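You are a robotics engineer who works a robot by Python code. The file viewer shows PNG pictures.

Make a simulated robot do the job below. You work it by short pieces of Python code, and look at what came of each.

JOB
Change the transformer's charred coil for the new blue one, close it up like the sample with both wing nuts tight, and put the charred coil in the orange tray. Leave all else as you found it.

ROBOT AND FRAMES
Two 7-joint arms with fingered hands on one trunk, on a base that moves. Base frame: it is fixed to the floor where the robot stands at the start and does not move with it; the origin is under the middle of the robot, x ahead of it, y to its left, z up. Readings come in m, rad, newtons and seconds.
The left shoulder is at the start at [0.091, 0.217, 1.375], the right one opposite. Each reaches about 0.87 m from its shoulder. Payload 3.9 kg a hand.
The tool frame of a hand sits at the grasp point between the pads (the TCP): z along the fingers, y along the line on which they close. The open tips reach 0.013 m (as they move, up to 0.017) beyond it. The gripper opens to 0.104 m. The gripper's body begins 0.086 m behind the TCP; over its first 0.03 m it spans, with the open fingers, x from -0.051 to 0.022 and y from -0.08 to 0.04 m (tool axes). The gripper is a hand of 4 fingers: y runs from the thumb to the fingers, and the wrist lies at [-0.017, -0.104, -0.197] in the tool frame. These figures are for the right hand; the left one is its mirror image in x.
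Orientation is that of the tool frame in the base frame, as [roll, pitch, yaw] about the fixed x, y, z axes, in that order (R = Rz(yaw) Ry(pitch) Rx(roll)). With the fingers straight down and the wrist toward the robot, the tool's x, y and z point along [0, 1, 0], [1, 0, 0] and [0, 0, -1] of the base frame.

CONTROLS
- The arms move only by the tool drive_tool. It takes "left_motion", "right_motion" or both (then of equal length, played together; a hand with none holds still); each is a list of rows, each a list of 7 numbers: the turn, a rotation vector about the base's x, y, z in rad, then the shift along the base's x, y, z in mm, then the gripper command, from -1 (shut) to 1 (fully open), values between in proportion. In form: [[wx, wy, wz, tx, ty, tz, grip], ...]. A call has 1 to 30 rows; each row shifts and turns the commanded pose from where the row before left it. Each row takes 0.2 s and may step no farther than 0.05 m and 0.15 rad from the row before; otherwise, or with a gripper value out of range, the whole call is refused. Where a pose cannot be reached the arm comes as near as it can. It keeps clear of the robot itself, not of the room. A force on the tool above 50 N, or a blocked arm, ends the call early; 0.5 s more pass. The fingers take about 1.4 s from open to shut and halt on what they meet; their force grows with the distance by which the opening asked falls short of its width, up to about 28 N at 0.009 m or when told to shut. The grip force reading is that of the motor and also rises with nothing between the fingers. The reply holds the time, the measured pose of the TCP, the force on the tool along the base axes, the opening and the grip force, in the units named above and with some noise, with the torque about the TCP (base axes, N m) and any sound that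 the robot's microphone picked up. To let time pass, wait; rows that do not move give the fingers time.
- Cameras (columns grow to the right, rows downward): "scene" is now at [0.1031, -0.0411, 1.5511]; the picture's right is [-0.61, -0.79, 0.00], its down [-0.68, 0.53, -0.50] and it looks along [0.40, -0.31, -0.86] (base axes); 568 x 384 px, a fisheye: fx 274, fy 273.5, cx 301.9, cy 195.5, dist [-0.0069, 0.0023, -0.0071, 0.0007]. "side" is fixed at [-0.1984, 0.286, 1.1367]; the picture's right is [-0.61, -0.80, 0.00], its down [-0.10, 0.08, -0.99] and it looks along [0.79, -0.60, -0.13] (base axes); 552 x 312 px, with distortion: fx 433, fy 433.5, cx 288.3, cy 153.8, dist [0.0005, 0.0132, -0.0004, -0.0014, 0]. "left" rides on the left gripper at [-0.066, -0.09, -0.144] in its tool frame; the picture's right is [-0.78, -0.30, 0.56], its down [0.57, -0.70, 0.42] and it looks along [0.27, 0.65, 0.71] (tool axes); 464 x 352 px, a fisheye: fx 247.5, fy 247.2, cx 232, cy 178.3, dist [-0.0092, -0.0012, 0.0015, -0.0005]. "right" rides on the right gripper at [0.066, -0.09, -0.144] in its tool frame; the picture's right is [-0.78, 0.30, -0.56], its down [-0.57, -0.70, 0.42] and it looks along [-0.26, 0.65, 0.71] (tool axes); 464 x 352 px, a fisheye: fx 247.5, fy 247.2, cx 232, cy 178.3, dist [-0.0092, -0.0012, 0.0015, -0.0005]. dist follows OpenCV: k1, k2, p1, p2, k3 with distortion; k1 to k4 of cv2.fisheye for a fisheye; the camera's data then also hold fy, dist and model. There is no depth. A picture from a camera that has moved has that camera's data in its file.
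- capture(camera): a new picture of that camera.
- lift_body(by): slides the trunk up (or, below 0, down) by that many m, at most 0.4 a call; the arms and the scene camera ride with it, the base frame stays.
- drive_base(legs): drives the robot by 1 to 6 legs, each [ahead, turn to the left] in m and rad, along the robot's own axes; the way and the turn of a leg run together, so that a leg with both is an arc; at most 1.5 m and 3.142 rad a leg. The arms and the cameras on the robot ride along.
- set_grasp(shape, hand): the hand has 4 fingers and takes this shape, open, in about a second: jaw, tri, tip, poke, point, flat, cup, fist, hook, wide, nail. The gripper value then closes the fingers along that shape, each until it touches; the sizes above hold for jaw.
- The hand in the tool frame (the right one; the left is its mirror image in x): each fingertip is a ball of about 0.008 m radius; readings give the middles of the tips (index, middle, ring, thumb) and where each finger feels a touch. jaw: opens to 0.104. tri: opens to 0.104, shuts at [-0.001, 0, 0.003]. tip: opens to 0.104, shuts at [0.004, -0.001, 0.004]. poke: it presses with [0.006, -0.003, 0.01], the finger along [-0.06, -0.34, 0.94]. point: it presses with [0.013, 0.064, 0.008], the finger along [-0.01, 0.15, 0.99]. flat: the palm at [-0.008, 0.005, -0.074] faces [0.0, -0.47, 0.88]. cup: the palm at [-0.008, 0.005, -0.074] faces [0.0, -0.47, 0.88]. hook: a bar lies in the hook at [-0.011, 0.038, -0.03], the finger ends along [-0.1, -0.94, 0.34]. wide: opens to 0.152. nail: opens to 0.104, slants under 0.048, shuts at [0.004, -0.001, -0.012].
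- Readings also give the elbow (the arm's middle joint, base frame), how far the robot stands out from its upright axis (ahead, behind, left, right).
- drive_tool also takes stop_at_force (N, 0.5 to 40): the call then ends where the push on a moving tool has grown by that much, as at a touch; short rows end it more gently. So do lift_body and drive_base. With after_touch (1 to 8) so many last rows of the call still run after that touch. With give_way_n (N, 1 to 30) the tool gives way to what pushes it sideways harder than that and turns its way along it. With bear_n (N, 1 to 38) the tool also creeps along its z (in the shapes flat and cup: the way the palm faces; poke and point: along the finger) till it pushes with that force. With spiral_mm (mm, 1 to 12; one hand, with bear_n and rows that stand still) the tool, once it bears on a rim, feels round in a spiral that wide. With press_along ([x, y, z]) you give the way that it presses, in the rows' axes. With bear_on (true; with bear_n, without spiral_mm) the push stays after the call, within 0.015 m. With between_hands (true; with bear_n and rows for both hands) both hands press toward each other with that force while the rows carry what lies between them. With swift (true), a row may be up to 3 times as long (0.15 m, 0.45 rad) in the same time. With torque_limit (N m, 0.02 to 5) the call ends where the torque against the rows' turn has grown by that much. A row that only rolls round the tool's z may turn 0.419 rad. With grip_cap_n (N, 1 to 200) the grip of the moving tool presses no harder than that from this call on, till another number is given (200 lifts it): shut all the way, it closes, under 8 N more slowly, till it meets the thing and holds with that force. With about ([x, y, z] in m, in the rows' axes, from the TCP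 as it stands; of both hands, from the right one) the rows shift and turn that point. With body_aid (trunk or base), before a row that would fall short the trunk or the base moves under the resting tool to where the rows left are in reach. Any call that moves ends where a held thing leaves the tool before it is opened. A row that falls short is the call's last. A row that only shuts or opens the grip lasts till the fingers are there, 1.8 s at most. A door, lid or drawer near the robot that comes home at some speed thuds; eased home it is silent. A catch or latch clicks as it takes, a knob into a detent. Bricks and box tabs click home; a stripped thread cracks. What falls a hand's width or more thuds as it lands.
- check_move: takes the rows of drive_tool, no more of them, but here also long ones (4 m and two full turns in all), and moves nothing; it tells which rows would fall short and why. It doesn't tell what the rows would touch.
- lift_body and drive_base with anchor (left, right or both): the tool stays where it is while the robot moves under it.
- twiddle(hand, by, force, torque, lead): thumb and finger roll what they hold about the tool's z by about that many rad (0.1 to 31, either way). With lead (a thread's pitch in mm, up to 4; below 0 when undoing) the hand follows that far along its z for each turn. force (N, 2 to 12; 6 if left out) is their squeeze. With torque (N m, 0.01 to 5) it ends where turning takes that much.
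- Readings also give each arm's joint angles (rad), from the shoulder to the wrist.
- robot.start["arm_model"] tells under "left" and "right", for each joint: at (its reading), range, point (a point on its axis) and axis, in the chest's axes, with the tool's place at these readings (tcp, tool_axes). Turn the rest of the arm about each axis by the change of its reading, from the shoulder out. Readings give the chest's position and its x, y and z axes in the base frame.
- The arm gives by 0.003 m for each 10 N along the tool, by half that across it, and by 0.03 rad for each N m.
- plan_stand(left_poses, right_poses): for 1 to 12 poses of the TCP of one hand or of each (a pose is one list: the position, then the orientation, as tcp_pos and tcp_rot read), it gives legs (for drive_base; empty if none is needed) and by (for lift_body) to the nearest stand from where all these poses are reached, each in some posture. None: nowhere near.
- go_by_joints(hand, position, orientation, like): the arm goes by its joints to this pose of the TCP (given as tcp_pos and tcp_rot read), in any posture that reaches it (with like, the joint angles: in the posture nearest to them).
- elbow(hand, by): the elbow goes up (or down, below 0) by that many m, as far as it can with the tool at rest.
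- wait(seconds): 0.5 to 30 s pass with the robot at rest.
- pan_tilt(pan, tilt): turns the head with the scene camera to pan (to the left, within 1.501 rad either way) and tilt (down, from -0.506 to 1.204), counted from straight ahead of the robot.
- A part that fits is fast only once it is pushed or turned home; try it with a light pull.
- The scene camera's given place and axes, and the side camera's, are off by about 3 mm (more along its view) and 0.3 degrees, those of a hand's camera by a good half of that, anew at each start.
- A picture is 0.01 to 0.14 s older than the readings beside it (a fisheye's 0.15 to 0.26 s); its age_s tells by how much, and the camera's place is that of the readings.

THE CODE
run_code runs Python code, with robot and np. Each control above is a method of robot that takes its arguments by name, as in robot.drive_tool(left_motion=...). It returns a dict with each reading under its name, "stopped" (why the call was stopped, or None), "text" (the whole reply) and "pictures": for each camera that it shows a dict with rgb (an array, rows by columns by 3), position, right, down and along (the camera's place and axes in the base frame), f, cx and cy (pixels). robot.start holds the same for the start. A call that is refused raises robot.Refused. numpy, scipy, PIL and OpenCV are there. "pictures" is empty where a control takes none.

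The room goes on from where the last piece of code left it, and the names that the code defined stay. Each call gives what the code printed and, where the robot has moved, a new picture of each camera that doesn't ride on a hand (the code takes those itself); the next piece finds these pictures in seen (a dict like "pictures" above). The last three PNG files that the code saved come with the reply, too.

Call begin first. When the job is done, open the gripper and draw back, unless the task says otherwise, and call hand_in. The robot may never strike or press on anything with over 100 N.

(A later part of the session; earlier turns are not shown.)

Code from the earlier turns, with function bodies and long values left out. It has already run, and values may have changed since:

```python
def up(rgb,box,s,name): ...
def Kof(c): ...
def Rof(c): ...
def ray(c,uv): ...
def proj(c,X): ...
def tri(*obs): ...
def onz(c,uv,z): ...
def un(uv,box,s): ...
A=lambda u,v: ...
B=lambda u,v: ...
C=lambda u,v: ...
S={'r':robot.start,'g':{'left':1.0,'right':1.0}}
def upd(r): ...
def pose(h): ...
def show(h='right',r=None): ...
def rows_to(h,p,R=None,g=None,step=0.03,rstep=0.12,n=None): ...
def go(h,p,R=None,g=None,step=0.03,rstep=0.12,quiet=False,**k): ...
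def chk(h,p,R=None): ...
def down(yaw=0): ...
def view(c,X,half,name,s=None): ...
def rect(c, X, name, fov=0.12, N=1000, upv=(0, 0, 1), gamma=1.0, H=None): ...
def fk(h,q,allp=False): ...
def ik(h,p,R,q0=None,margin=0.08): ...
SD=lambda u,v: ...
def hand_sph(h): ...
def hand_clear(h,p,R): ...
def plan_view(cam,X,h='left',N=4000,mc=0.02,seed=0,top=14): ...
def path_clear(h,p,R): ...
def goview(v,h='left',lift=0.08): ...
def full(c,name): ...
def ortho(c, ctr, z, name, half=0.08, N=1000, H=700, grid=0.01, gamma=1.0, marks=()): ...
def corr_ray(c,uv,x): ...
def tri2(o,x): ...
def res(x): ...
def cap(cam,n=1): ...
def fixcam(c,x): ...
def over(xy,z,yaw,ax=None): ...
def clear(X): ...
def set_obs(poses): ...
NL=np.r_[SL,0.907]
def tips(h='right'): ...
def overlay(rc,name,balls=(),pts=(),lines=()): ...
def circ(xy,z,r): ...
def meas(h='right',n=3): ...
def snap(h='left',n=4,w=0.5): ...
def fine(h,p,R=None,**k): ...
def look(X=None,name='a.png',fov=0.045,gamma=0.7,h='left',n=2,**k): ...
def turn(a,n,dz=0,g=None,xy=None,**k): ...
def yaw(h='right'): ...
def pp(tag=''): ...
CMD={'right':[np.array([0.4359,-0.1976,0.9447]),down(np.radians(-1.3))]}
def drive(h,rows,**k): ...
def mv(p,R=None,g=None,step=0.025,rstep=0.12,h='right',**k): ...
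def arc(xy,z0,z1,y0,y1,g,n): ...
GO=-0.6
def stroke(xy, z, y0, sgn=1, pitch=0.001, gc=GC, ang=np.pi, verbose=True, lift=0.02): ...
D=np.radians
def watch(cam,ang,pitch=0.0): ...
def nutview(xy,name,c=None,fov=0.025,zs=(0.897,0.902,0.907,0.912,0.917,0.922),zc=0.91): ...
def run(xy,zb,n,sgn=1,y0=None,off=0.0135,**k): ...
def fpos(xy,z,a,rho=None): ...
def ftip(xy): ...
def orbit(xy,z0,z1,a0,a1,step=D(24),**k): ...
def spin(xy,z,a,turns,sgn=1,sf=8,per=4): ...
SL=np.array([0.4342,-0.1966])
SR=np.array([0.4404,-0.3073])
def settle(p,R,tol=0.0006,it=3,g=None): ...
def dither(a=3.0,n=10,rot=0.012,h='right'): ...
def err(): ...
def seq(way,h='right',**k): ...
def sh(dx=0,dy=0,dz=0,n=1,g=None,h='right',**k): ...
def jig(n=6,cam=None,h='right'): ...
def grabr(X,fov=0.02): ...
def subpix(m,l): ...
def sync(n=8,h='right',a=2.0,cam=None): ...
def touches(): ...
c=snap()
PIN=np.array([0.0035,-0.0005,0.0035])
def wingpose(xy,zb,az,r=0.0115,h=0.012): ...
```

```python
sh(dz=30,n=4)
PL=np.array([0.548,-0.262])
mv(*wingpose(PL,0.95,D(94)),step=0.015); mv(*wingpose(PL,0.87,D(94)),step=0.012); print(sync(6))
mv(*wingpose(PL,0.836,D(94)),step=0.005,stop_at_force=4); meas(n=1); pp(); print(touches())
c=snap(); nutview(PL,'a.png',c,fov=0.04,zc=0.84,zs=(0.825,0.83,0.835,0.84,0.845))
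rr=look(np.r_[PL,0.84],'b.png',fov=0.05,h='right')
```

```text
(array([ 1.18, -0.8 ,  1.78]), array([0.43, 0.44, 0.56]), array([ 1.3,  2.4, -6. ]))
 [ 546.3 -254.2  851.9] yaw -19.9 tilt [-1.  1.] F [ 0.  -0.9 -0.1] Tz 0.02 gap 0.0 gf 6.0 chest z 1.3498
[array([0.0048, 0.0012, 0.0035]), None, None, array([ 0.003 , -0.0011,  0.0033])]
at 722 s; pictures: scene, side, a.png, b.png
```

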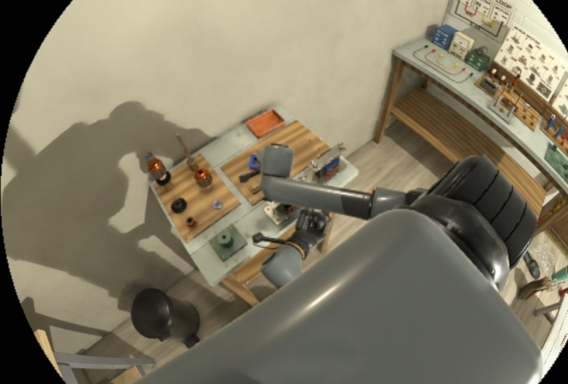

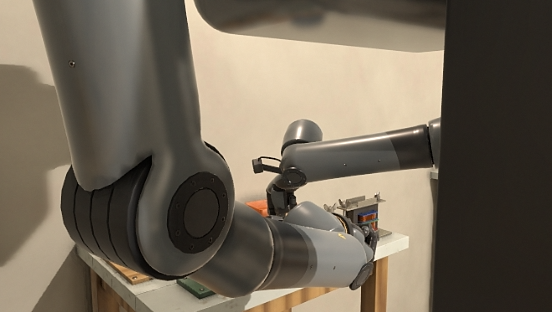

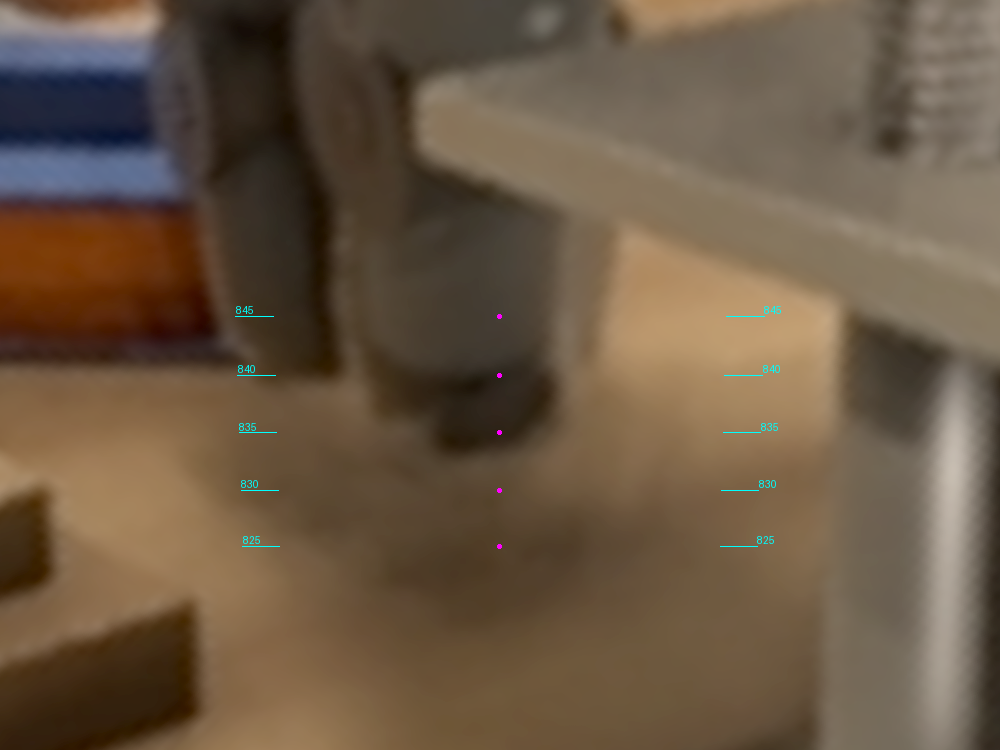

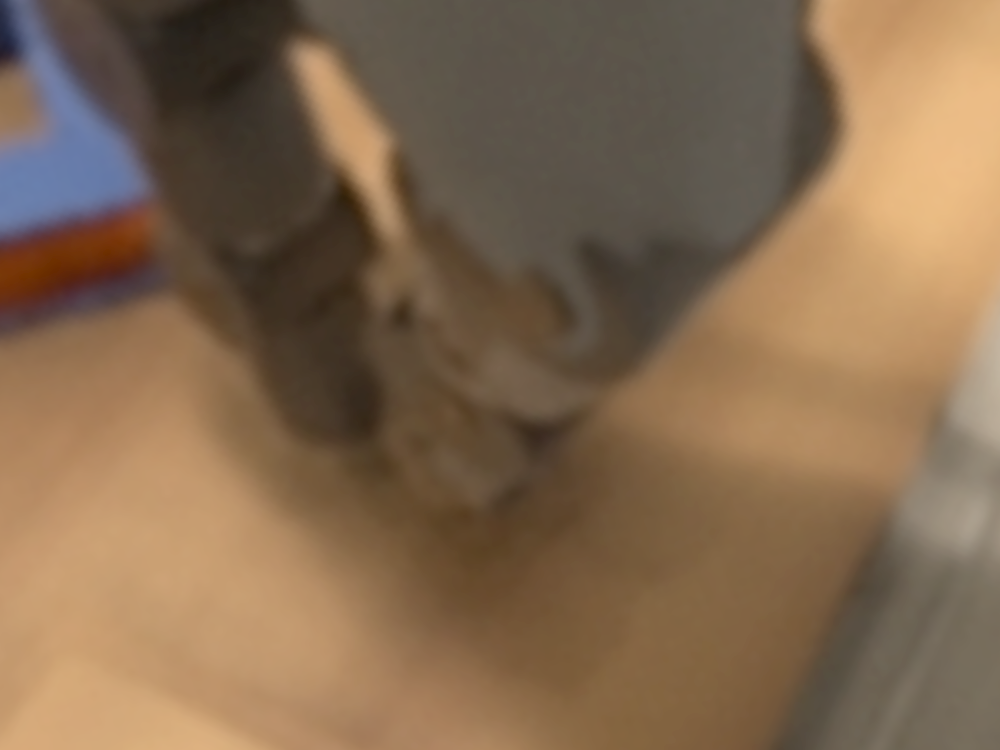

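```python
def mf(t=1.0):
    r=upd(robot.wait(seconds=t)); return np.array(r['right_mean force'])
def creep(n,dz=-1.0,thr=0.8,t=1.0):
    f0=mf(1.5)
    for i in range(n):
        sh(dz=dz); f=mf(t)-f0; print('  cmd z %.1f'%(CMD['right'][0][2]*1000),'meas %.1f'%(pose('right')[0][2]*1000),f.round(2))
        if abs(f[2])>thr: return True
    return False
print(creep(8,thr=0.5))
c=snap(); nutview(PL,'a.png',c,fov=0.04,zc=0.84,zs=(0.825,0.83,0.835,0.84,0.845))
```

```text
cmd z 850.5 meas 850.0 [-0.35 -0.05  0.12]
  cmd z 849.5 meas 848.7 [-0.37 -0.06  0.14]
  cmd z 848.5 meas 848.7 [-0.19  0.02 -0.06]
  cmd z 847.5 meas 848.3 [-0.49  0.    0.11]
  cmd z 846.5 meas 847.8 [-0.34 -0.36 -0.05]
  cmd z 845.5 meas 846.6 [-0.52  0.32  0.86]
True
at 735 s; pictures: scene, side, a.png
```

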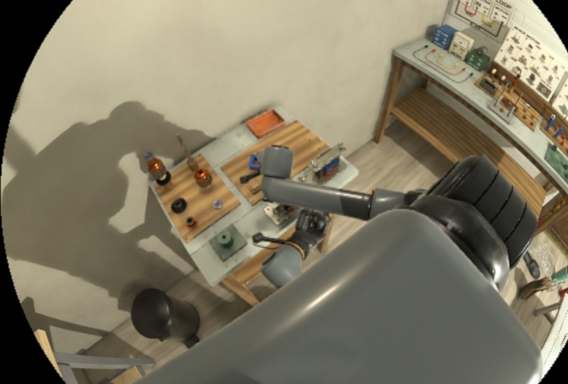

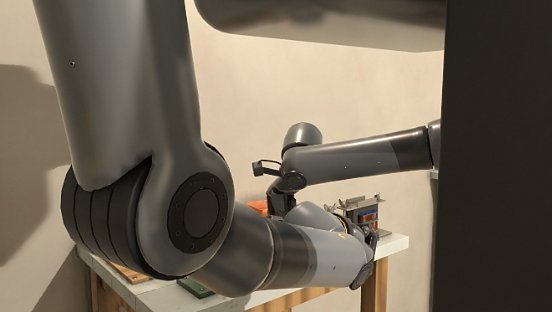

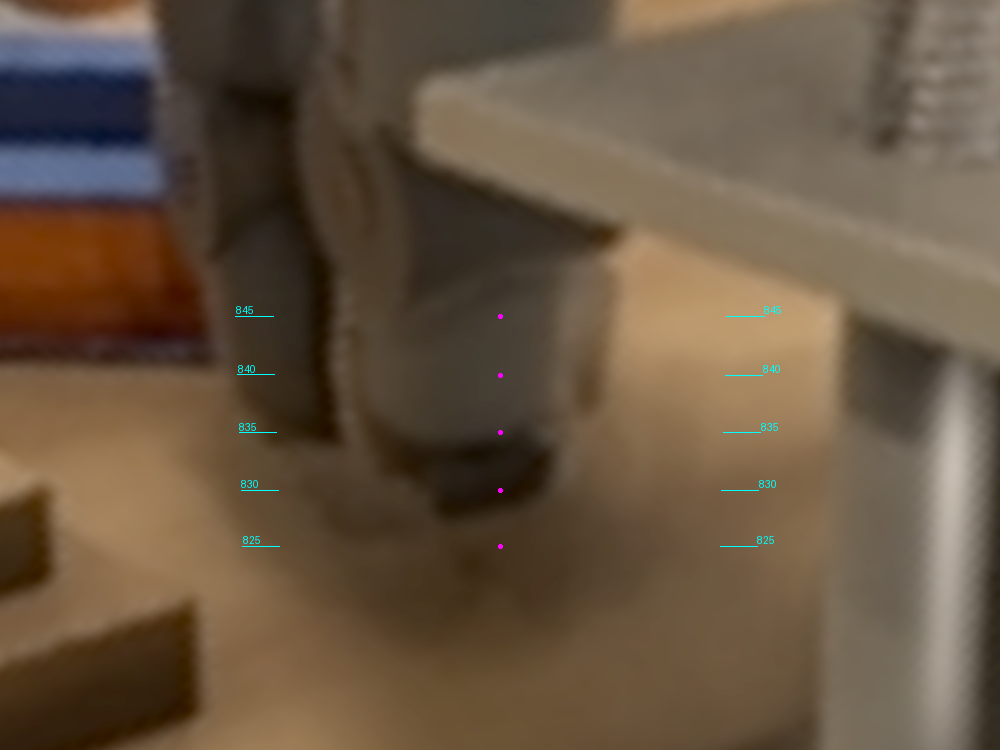

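```python
PARK={'L':[CMD['right'][0].copy(),CMD['right'][1]]}
seq([(None,None,-0.9,1)]); seq([(None,None,-0.7,1)]); sh(dz=25,n=4); sh(dz=60,dy=-30,n=4)
c=snap(); nutview(PL,'a.png',c,fov=0.04,zc=0.84,zs=(0.825,0.83,0.835,0.84,0.845))
rr=look(np.r_[PL,0.84],'b.png',fov=0.05,h='right')
nutview(SR,'c.png',c)
```

```text
at 743 s; pictures: scene, side, a.png, b.png, c.png
```

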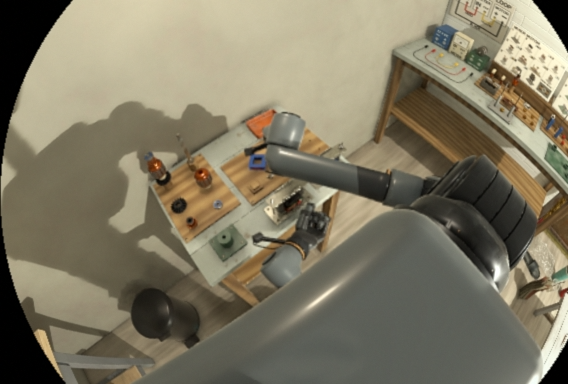

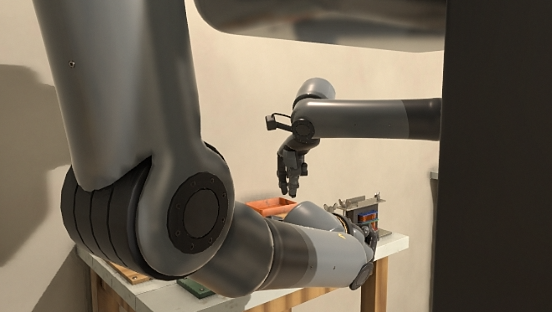

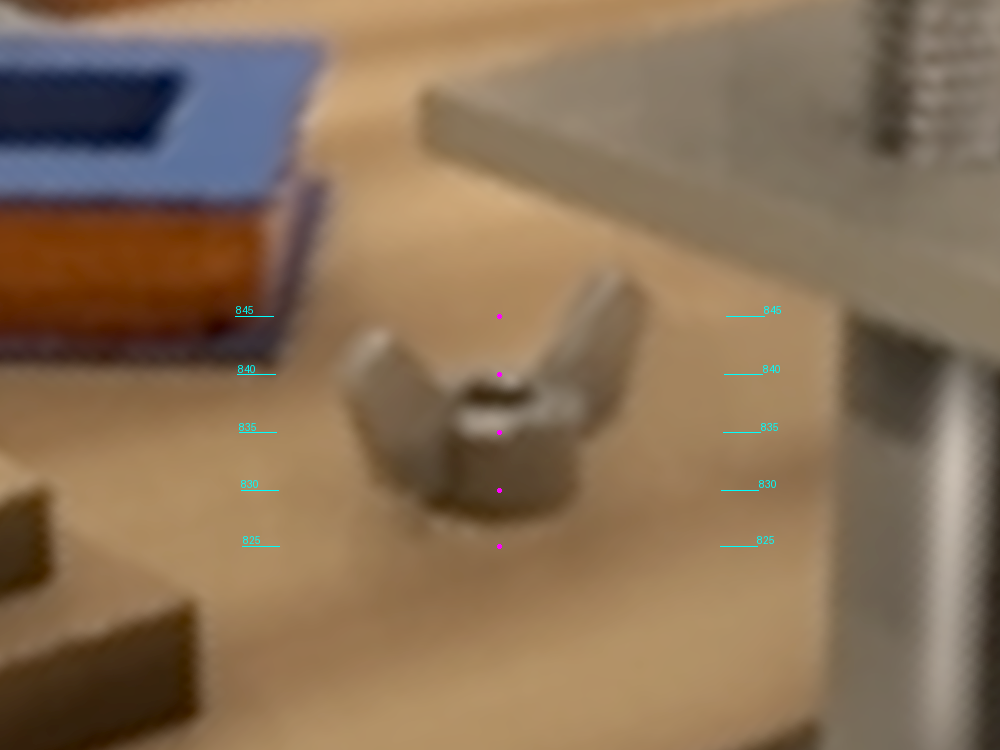

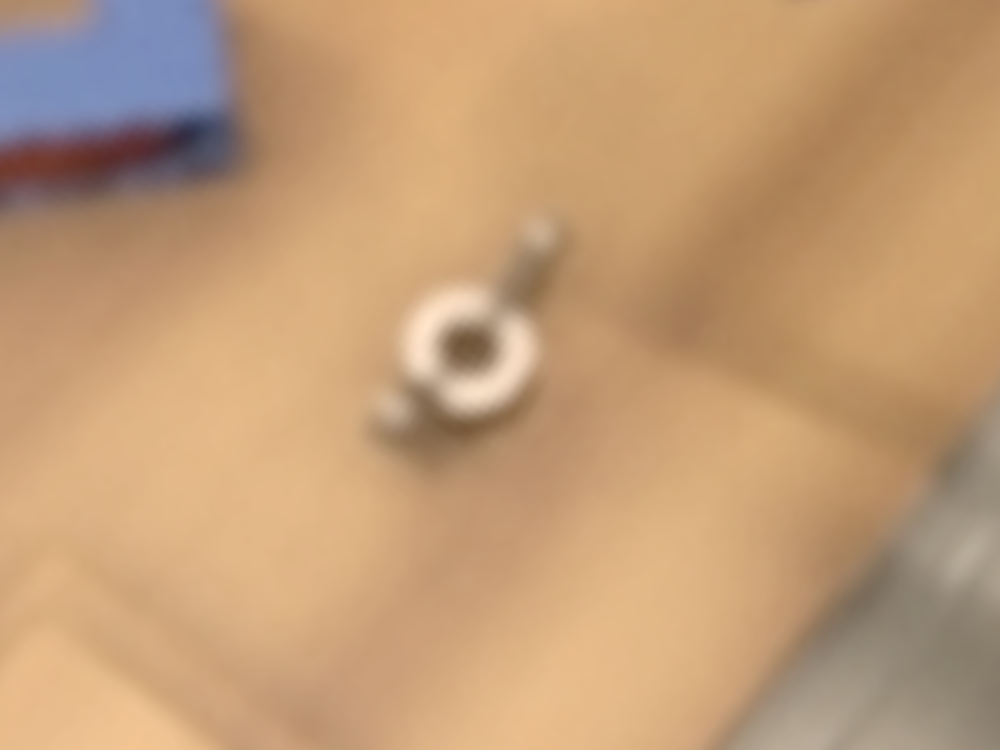

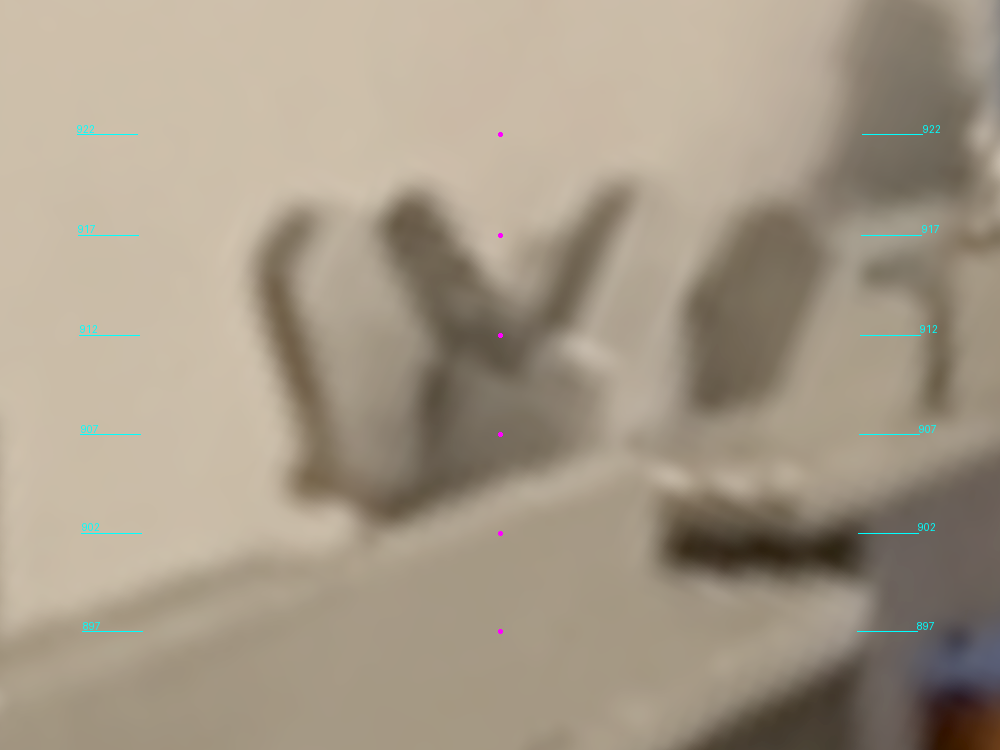

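```python
def wingpose(xy,zb,az,r=0.0115,h=0.012,side=1):
    R=down(az-D(90)-D(24)); return np.array([xy[0]+side*r*np.cos(az),xy[1]+side*r*np.sin(az),zb+h])-R.apply(PIN),R
mv(CMD['right'][0]+[0,0,0.04]); mv(*wingpose(SR,0.955,D(72),side=-1)); mv(*wingpose(SR,0.93,D(72),side=-1)); print(sync(8))
mv(*wingpose(SR,0.93,D(72),side=-1))
rr=look(np.r_[SR,0.915],'a.png',fov=0.04,h='right')
seq([(*wingpose(SR,0.9035,D(72),side=-1),-0.7,6)],stop_at_force=3); meas(n=1); pp()
rr=look(np.r_[SR,0.915],'b.png',fov=0.04,h='right'); nutview(SR,'c.png',fov=0.035)
```

```text
(array([-0.28, -0.37,  0.2 ]), array([0.56, 0.61, 0.54]), array([-5.5,  1. ,  8. ]))
 [ 435.1 -321.5  918. ] yaw -42.0 tilt [-1. -5.] F [-0.1  0.2 -0.4] Tz 0.02 gap 0.0151 gf 0.0 chest z 1.3493
at 762 s; pictures: scene, side, a.png, b.png, c.png
```

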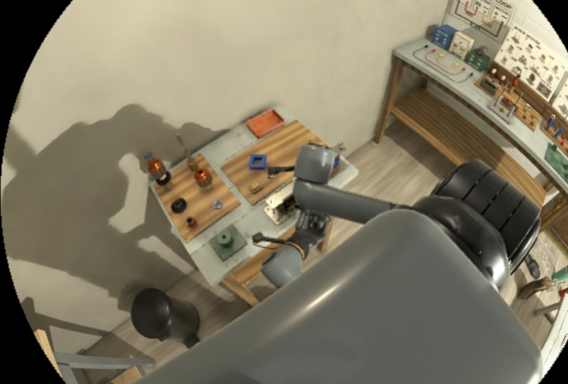

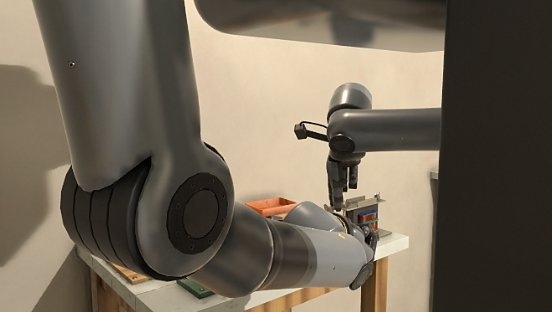

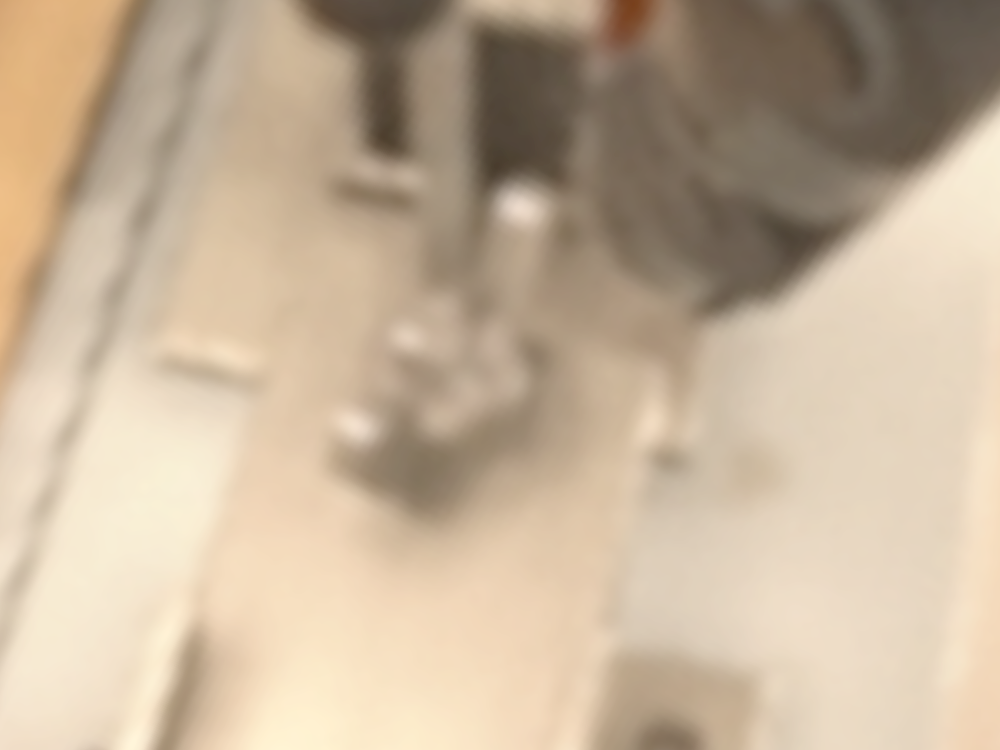

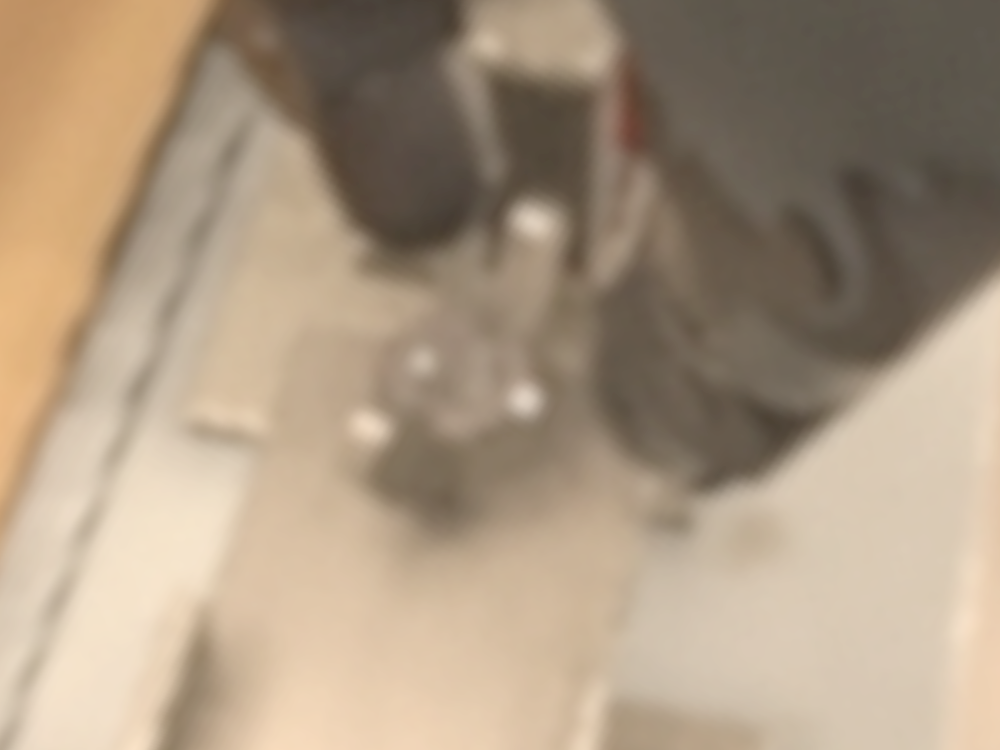

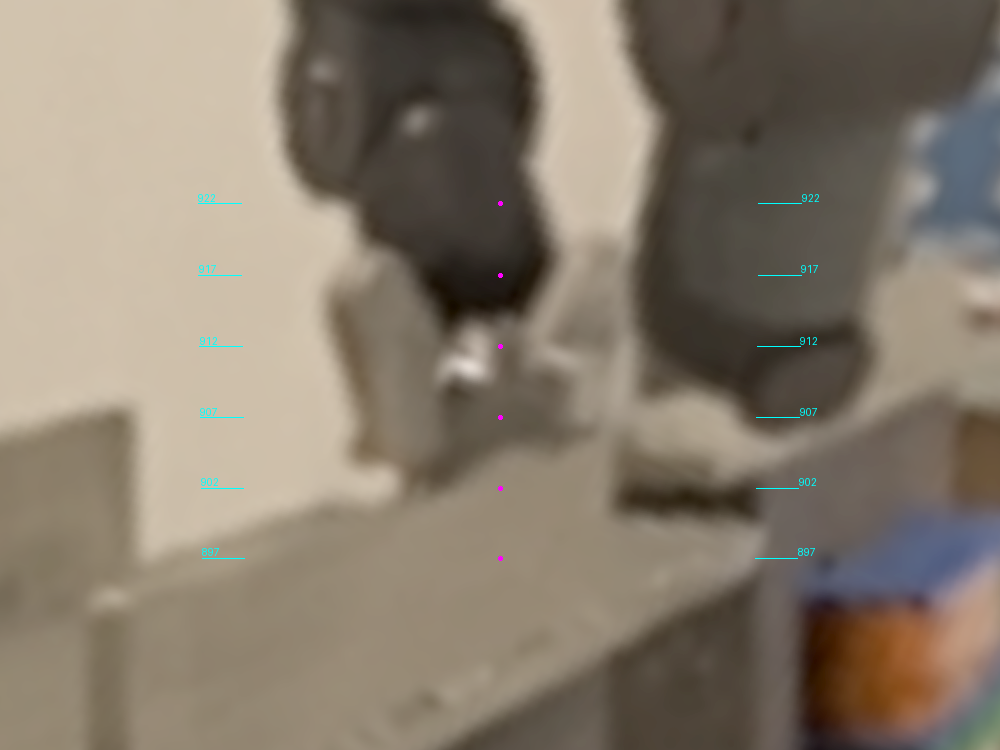

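```python
sh(dz=-0.7)
seq([(None,None,-1,1)],grip_cap_n=6); meas(n=2); pp(); print(touches()); GR=[CMD['right'][0].copy(),CMD['right'][1]]
for i in range(3):
    r=sh(dz=2.5,stop_at_force=6); print(mf(0.6).round(1)); pp()
print(touches())
nutview(SR,'a.png',fov=0.035,zc=0.915)
```

```text
[ 436.  -320.7  918.8] yaw -42.1 tilt [ 2. -5.] F [ 2.6 -2.   0.1] Tz -0.025 gap 0.0001 gf 6.0 chest z 1.3493
[array([0.0065, 0.0016, 0.0047]), None, None, array([ 0.002 , -0.001 ,  0.0023])]
[ 2.8 -1.4 -3. ]
 [ 435.4 -320.8  920. ] yaw -42.0 tilt [-3. -3.] F [ 2.2  0.1 -2.5] Tz -0.01 gap 0.0001 gf 5.8 chest z 1.3496
[ 3.7 -1.6 -4.8]
 [ 434.5 -321.3  921.4] yaw -42.0 tilt [-3. -3.] F [ 3.4 -2.9 -4.1] Tz -0.03 gap 0.0001 gf 5.8 chest z 1.3497
[ 2.4 -0.  -0.3]
 [ 433.9 -318.   926.3] yaw -42.0 tilt [ 1. -5.] F [2.  1.8 2.2] Tz -0.02 gap 0.0001 gf 6.1 chest z 1.3485
[None, None, None, None]
at 770 s; pictures: scene, side, a.png
```

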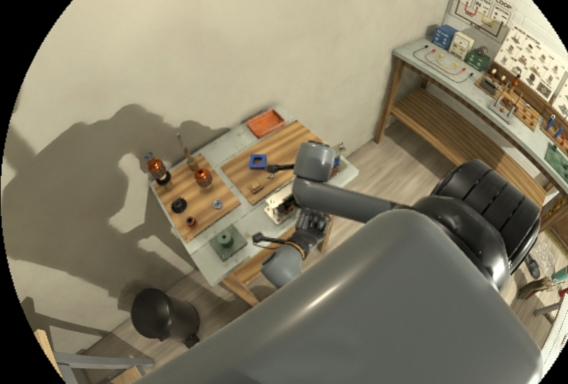

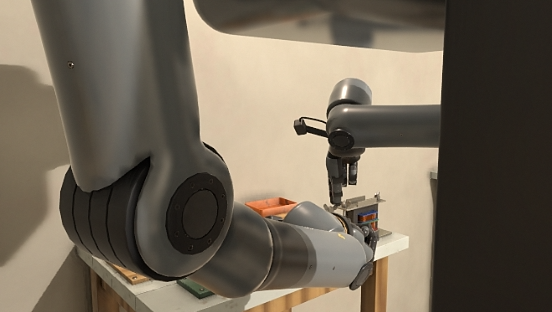

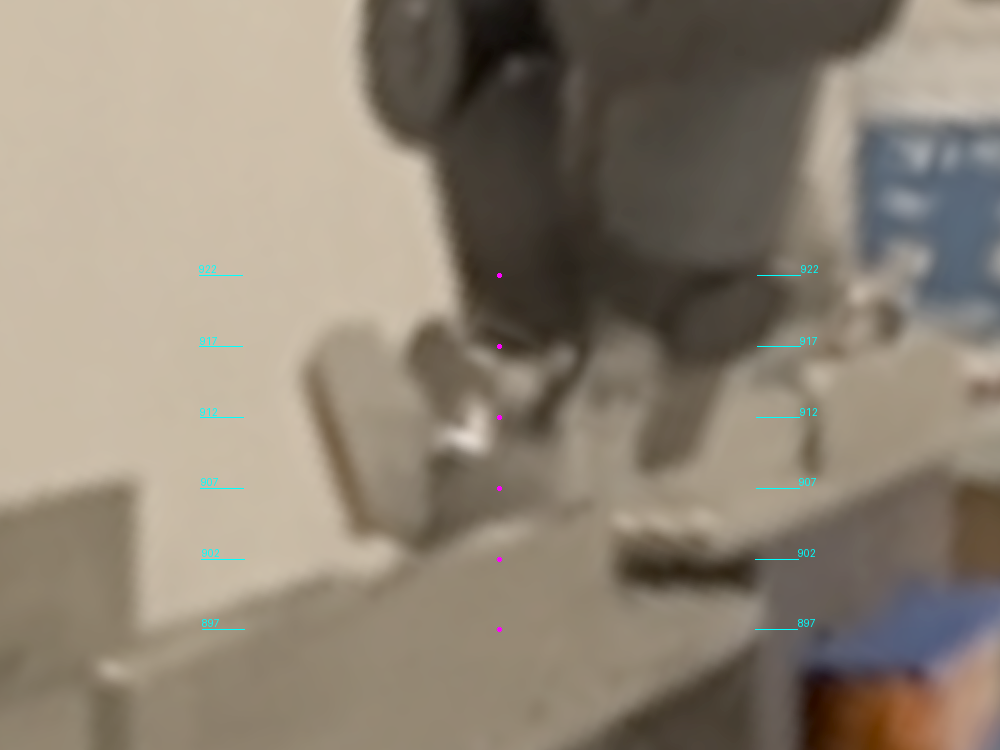

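```python
seq([(None,None,-0.7,1)]); sh(dz=50,n=4)
r=upd(robot.set_grasp(shape='point',hand='right')); S['g']['right']=1.0; meas()
TIP=np.array(S['r']['right_fingertips'][0]); print(TIP)
mv(*fpos(SR,0.975,D(-30))); mv(*fpos(SR,0.94,D(-30))); print(sync(6)); mv(*fpos(SR,0.94,D(-30)))
seq([(*fpos(SR,0.915,D(-30)),1,5)],stop_at_force=3); meas(n=1); ftip(SR)
z,a=0.915,D(-30)
for i in range(12):
    r=orbit(SR,z,z,a,a+D(45),step=D(15),stop_at_force=8); a+=D(45); f=mf(0.6); print(f.round(1),end=''); ftip(SR)
    if r['stopped']: break
nutview(SR,'a.png',fov=0.035,zc=0.915)
```

```text
[ 0.013   0.0615 -0.0014]
(array([0.02, 0.09, 0.13]), array([0.82, 0.52, 0.7 ]), array([-3.6,  1.7, -5.5]))
  tip rho 13.8 az -25 z 914.0 F [-0.2 -0.6  2. ] ['right_touch: [[0.0181, 0.0653, 0.0038], -, -, -]']
[ 0.2 -0.2  0.2]  tip rho 16.6 az 24 z 914.1 F [-0.4  0.8  0. ] []
[ 2.2 -1.3 -0.3]  tip rho 17.9 az 57 z 913.0 F [ 1.9 -1.  -0.1] ['right_touch: [[0.0192, 0.0619, -0.0019], -, -, -]']
[ 0.4 -0.1  0.2]  tip rho 17.0 az 102 z 915.2 F [-0.2  1.   0.5] []
[ 0.1 -0.4 -0.2]  tip rho 17.2 az 141 z 913.9 F [-0.1  0.1 -0.1] []
[ 0.1  0.1 -0. ]  tip rho 13.9 az -176 z 914.0 F [-0.2 -0.2 -0.4] []
[-2.  -1.1  0.4]  tip rho 14.5 az -121 z 912.2 F [-2.2 -2.1  0.2] ['right_touch: [[0.0091, 0.0685, 0.0022], -, -, -]']
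[-0.4 -3.   0.3]  tip rho 14.7 az -67 z 913.9 F [-0.6 -2.7  0.3] ['right_touch: [[0.0171, 0.0682, 0.0037], -, -, -]']
[-0.2 -0.2  0.6]  tip rho 15.3 az -22 z 914.2 F [0.4 0.  0.7] []
[-0.2 -0.1 -0.3]  tip rho 15.6 az 21 z 912.9 F [ 0.1 -0.4 -0.8] []
[-0.   0.   0.1]  tip rho 16.6 az 63 z 915.2 F [0.1 0.8 0.8] []
[-0.2 -0.1 -0.2]  tip rho 16.6 az 101 z 913.5 F [ 0.7  0.1 -0.2] []
[-0.1  0.1 -0.1]  tip rho 16.0 az 145 z 914.5 F [ 0.   0.  -0.7] []
at 813 s; pictures: scene, side, a.png
```

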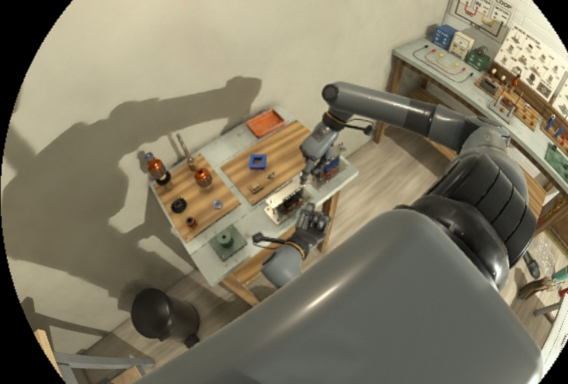

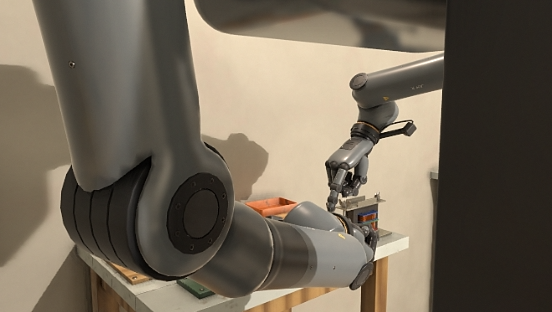

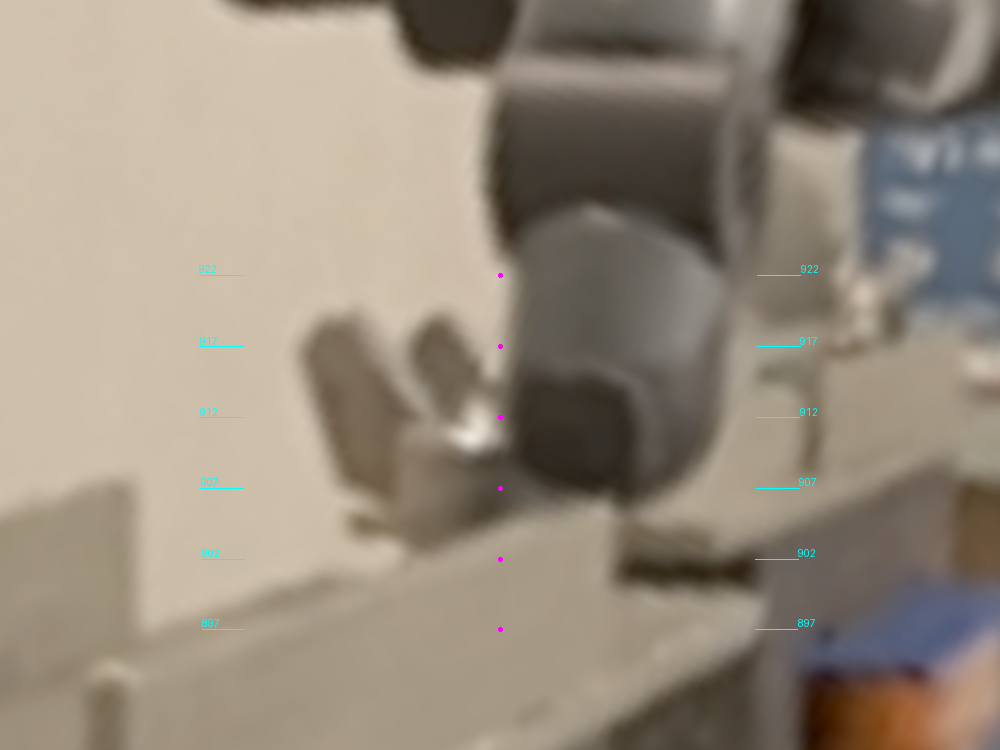

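```python
orbit(SR,z,z+0.001,a,D(360+226),step=D(8),stop_at_force=8); mf(0.6); ftip(SR)
orbit(SR,z+0.001,z+0.001,D(226),D(200),step=D(10)); sh(dz=55,n=5)
r=upd(robot.set_grasp(shape='tip',hand='right')); S['g']['right']=1
seq([(None,None,-0.7,1)])
mv(*wingpose(SR,0.955,D(90),side=-1)); mv(*wingpose(SR,0.94,D(90),side=-1))
rr=look(np.r_[SR,0.915],'a.png',fov=0.04,h='right'); rcR=nutview(SR,'b.png',zc=0.912)
```

```text
tip rho 13.5 az -136 z 913.9 F [-0.3 -0.2  0. ] []
at 829 s; pictures: scene, side, a.png, b.png
```

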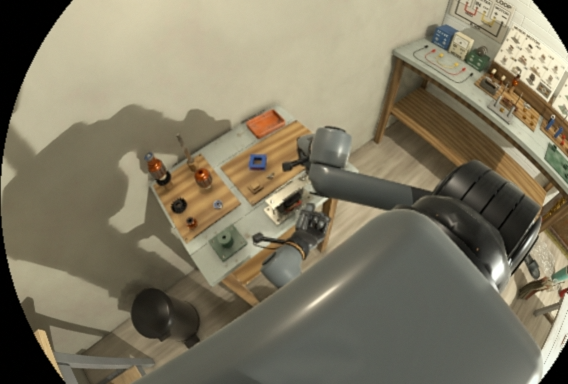

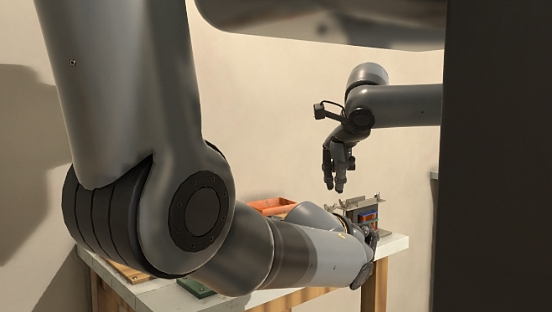

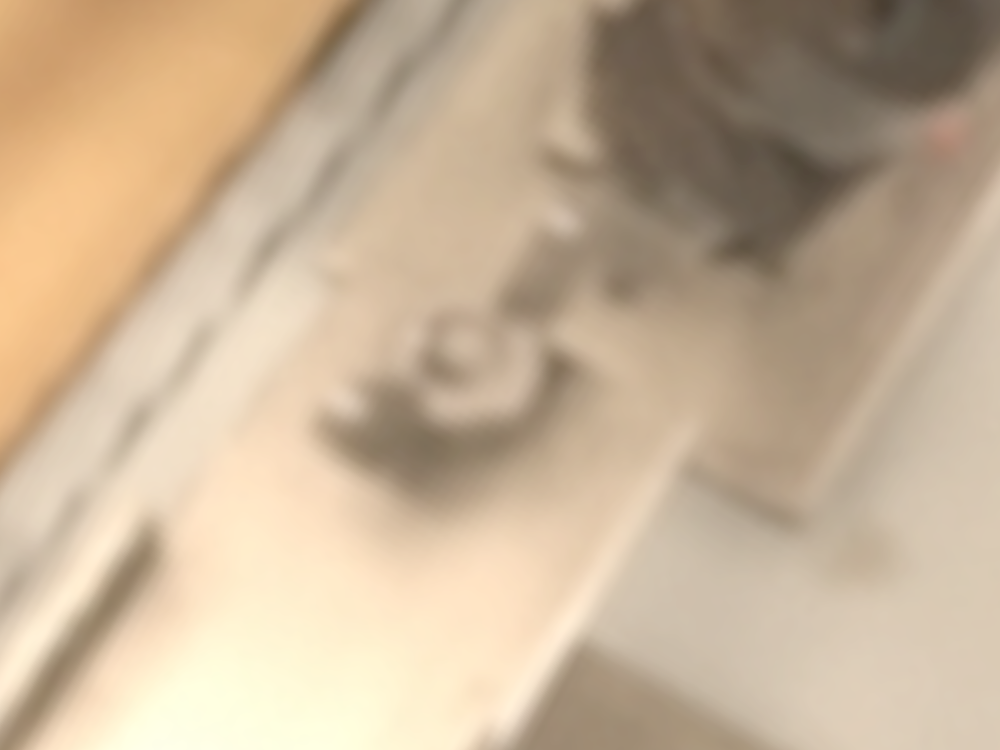

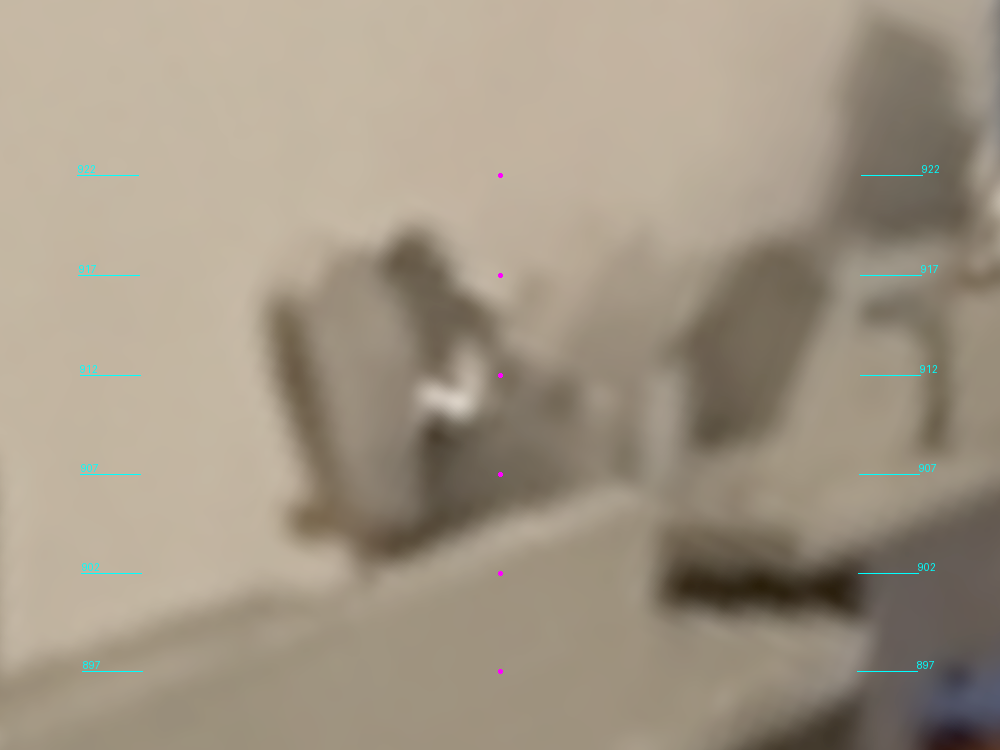

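```python
a_,b_=onz(rr,(345,404),0.9195),onz(rr,(560,220),0.9195); d=a_-b_; az=np.arctan2(d[1],d[0]); print(a_,b_,np.degrees(az))
az+=D(9)
mv(*wingpose(SR,0.93,az,side=-1)); print(sync(6)); mv(*wingpose(SR,0.925,az,side=-1))
seq([(*wingpose(SR,0.9025,az,side=-1),-0.7,6)],stop_at_force=3); meas(n=1); pp()
seq([(None,None,-1,1)],grip_cap_n=6); meas(n=2); pp(); print(touches()); GR=[CMD['right'][0].copy(),CMD['right'][1]]
for i in range(3):
    r=sh(dz=2.5,stop_at_force=6); f=mf(0.6); print(f.round(1)); pp()
    if f[2]<-2.5: break
print(touches())
nutview(SR,'a.png',fov=0.035,zc=0.915); rr=look(np.r_[SR,0.915],'b.png',fov=0.04,h='right')
```

```text
[ 0.4474 -0.2963  0.9195] [ 0.4431 -0.3197  0.9195] 79.5299682866136
(array([-0.35,  0.48,  0.23]), array([0.46, 0.52, 0.46]), array([-1.2, -2.4,  2.5]))
 [ 438.7 -322.7  918.1] yaw -25.3 tilt [ 2. -2.] F [-0.7 -0.2 -0.3] Tz -0.02 gap 0.0153 gf 0.0 chest z 1.3502
 [ 439.2 -321.2  918.2] yaw -25.4 tilt [ 3. -0.] F [ 1.8 -0.7  0.6] Tz -0.015 gap 0.0003 gf 4.2 chest z 1.3502
[array([0.0088, 0.0009, 0.0059]), None, None, array([ 0.0027, -0.0014,  0.0024])]
[ 1.  -0.4  0. ]
 [ 439.4 -322.4  920.6] yaw -25.4 tilt [ 2. -2.] F [ 1.1 -0.5 -0.7] Tz -0.03 gap 0.0004 gf 3.1 chest z 1.3502
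[ 1.  -0.2 -1. ]
 [ 439.7 -322.2  922.6] yaw -25.4 tilt [ 2. -2.] F [ 1.7 -0.6 -0.7] Tz -0.01 gap 0.0004 gf 2.7 chest z 1.3502
[ 0.6  0.  -0.2]
 [ 440.2 -321.9  925.6] yaw -25.4 tilt [ 2. -2.] F [ 0.5  0.6 -0.8] Tz -0.01 gap 0.0004 gf 3.3 chest z 1.3502
[array([0.0071, 0.0008, 0.0048]), None, None, array([ 0.003 , -0.0026,  0.0034])]
at 848 s; pictures: scene, side, a.png, b.png
```

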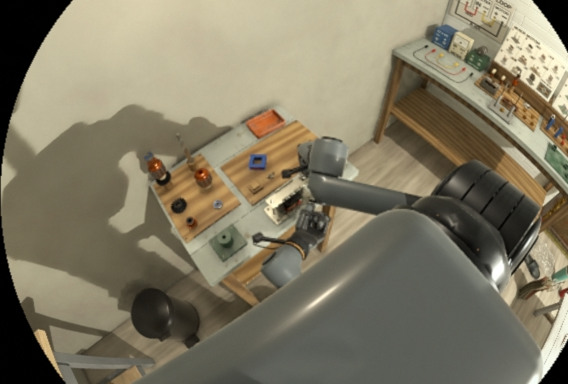

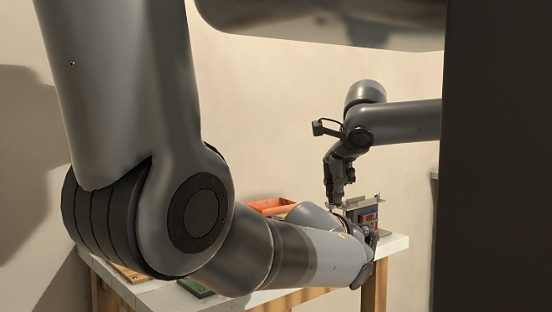

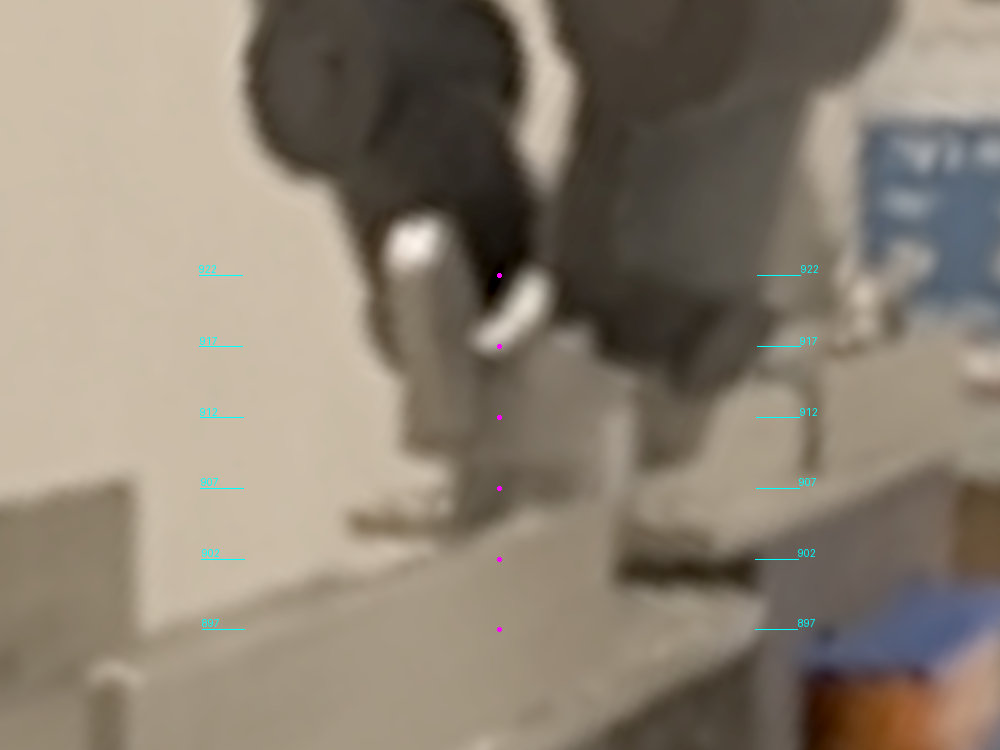

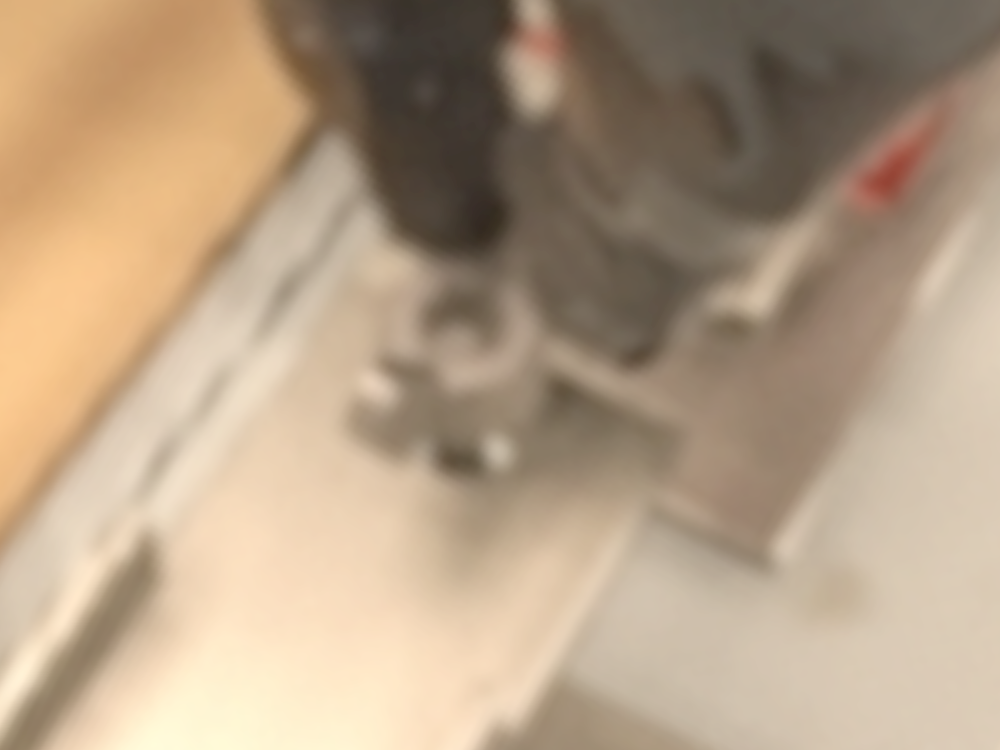

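```python
seq([(None,None,-1,2)],grip_cap_n=8); meas(n=2); pp(); print(touches())
for i in range(3):
    r=sh(dz=3,stop_at_force=6); f=mf(0.6); print(f.round(1)); pp()
print(touches())
nutview(SR,'a.png',fov=0.035,zc=0.92,zs=(0.907,0.912,0.917,0.922,0.927,0.932)); rr=look(np.r_[SR,0.92],'b.png',fov=0.04,h='right'); print(CMD['right'][0])
```

```text
[ 440.1 -321.8  925.7] yaw -25.3 tilt [ 2. -2.] F [0.4 0.4 0.2] Tz -0.02 gap 0.0003 gf 4.3 chest z 1.3502
[array([0.0068, 0.0006, 0.0057]), None, None, array([ 0.0034, -0.0019,  0.0029])]
[ 0.2  0.2 -0.2]
 [ 439.  -322.3  927.2] yaw -25.3 tilt [ 2. -2.] F [ 1.   0.5 -0.4] Tz 0.0 gap 0.0003 gf 3.7 chest z 1.3502
[-0.4  0.2 -0. ]
 [ 439.  -322.3  931.1] yaw -25.3 tilt [ 2. -2.] F [-0.4  0.3  0.1] Tz -0.01 gap 0.0003 gf 3.6 chest z 1.3502
[-0.3 -0.2 -0.3]
 [ 439.6 -322.5  934.6] yaw -25.3 tilt [ 2. -2.] F [ 1.1 -0.1 -0.3] Tz -0.03 gap 0.0003 gf 3.5 chest z 1.3502
[array([0.0054, 0.0014, 0.0058]), None, None, array([ 0.0039, -0.002 ,  0.0045])]
[ 0.4391 -0.3222  0.9345]
at 857 s; pictures: scene, side, a.png, b.png
```

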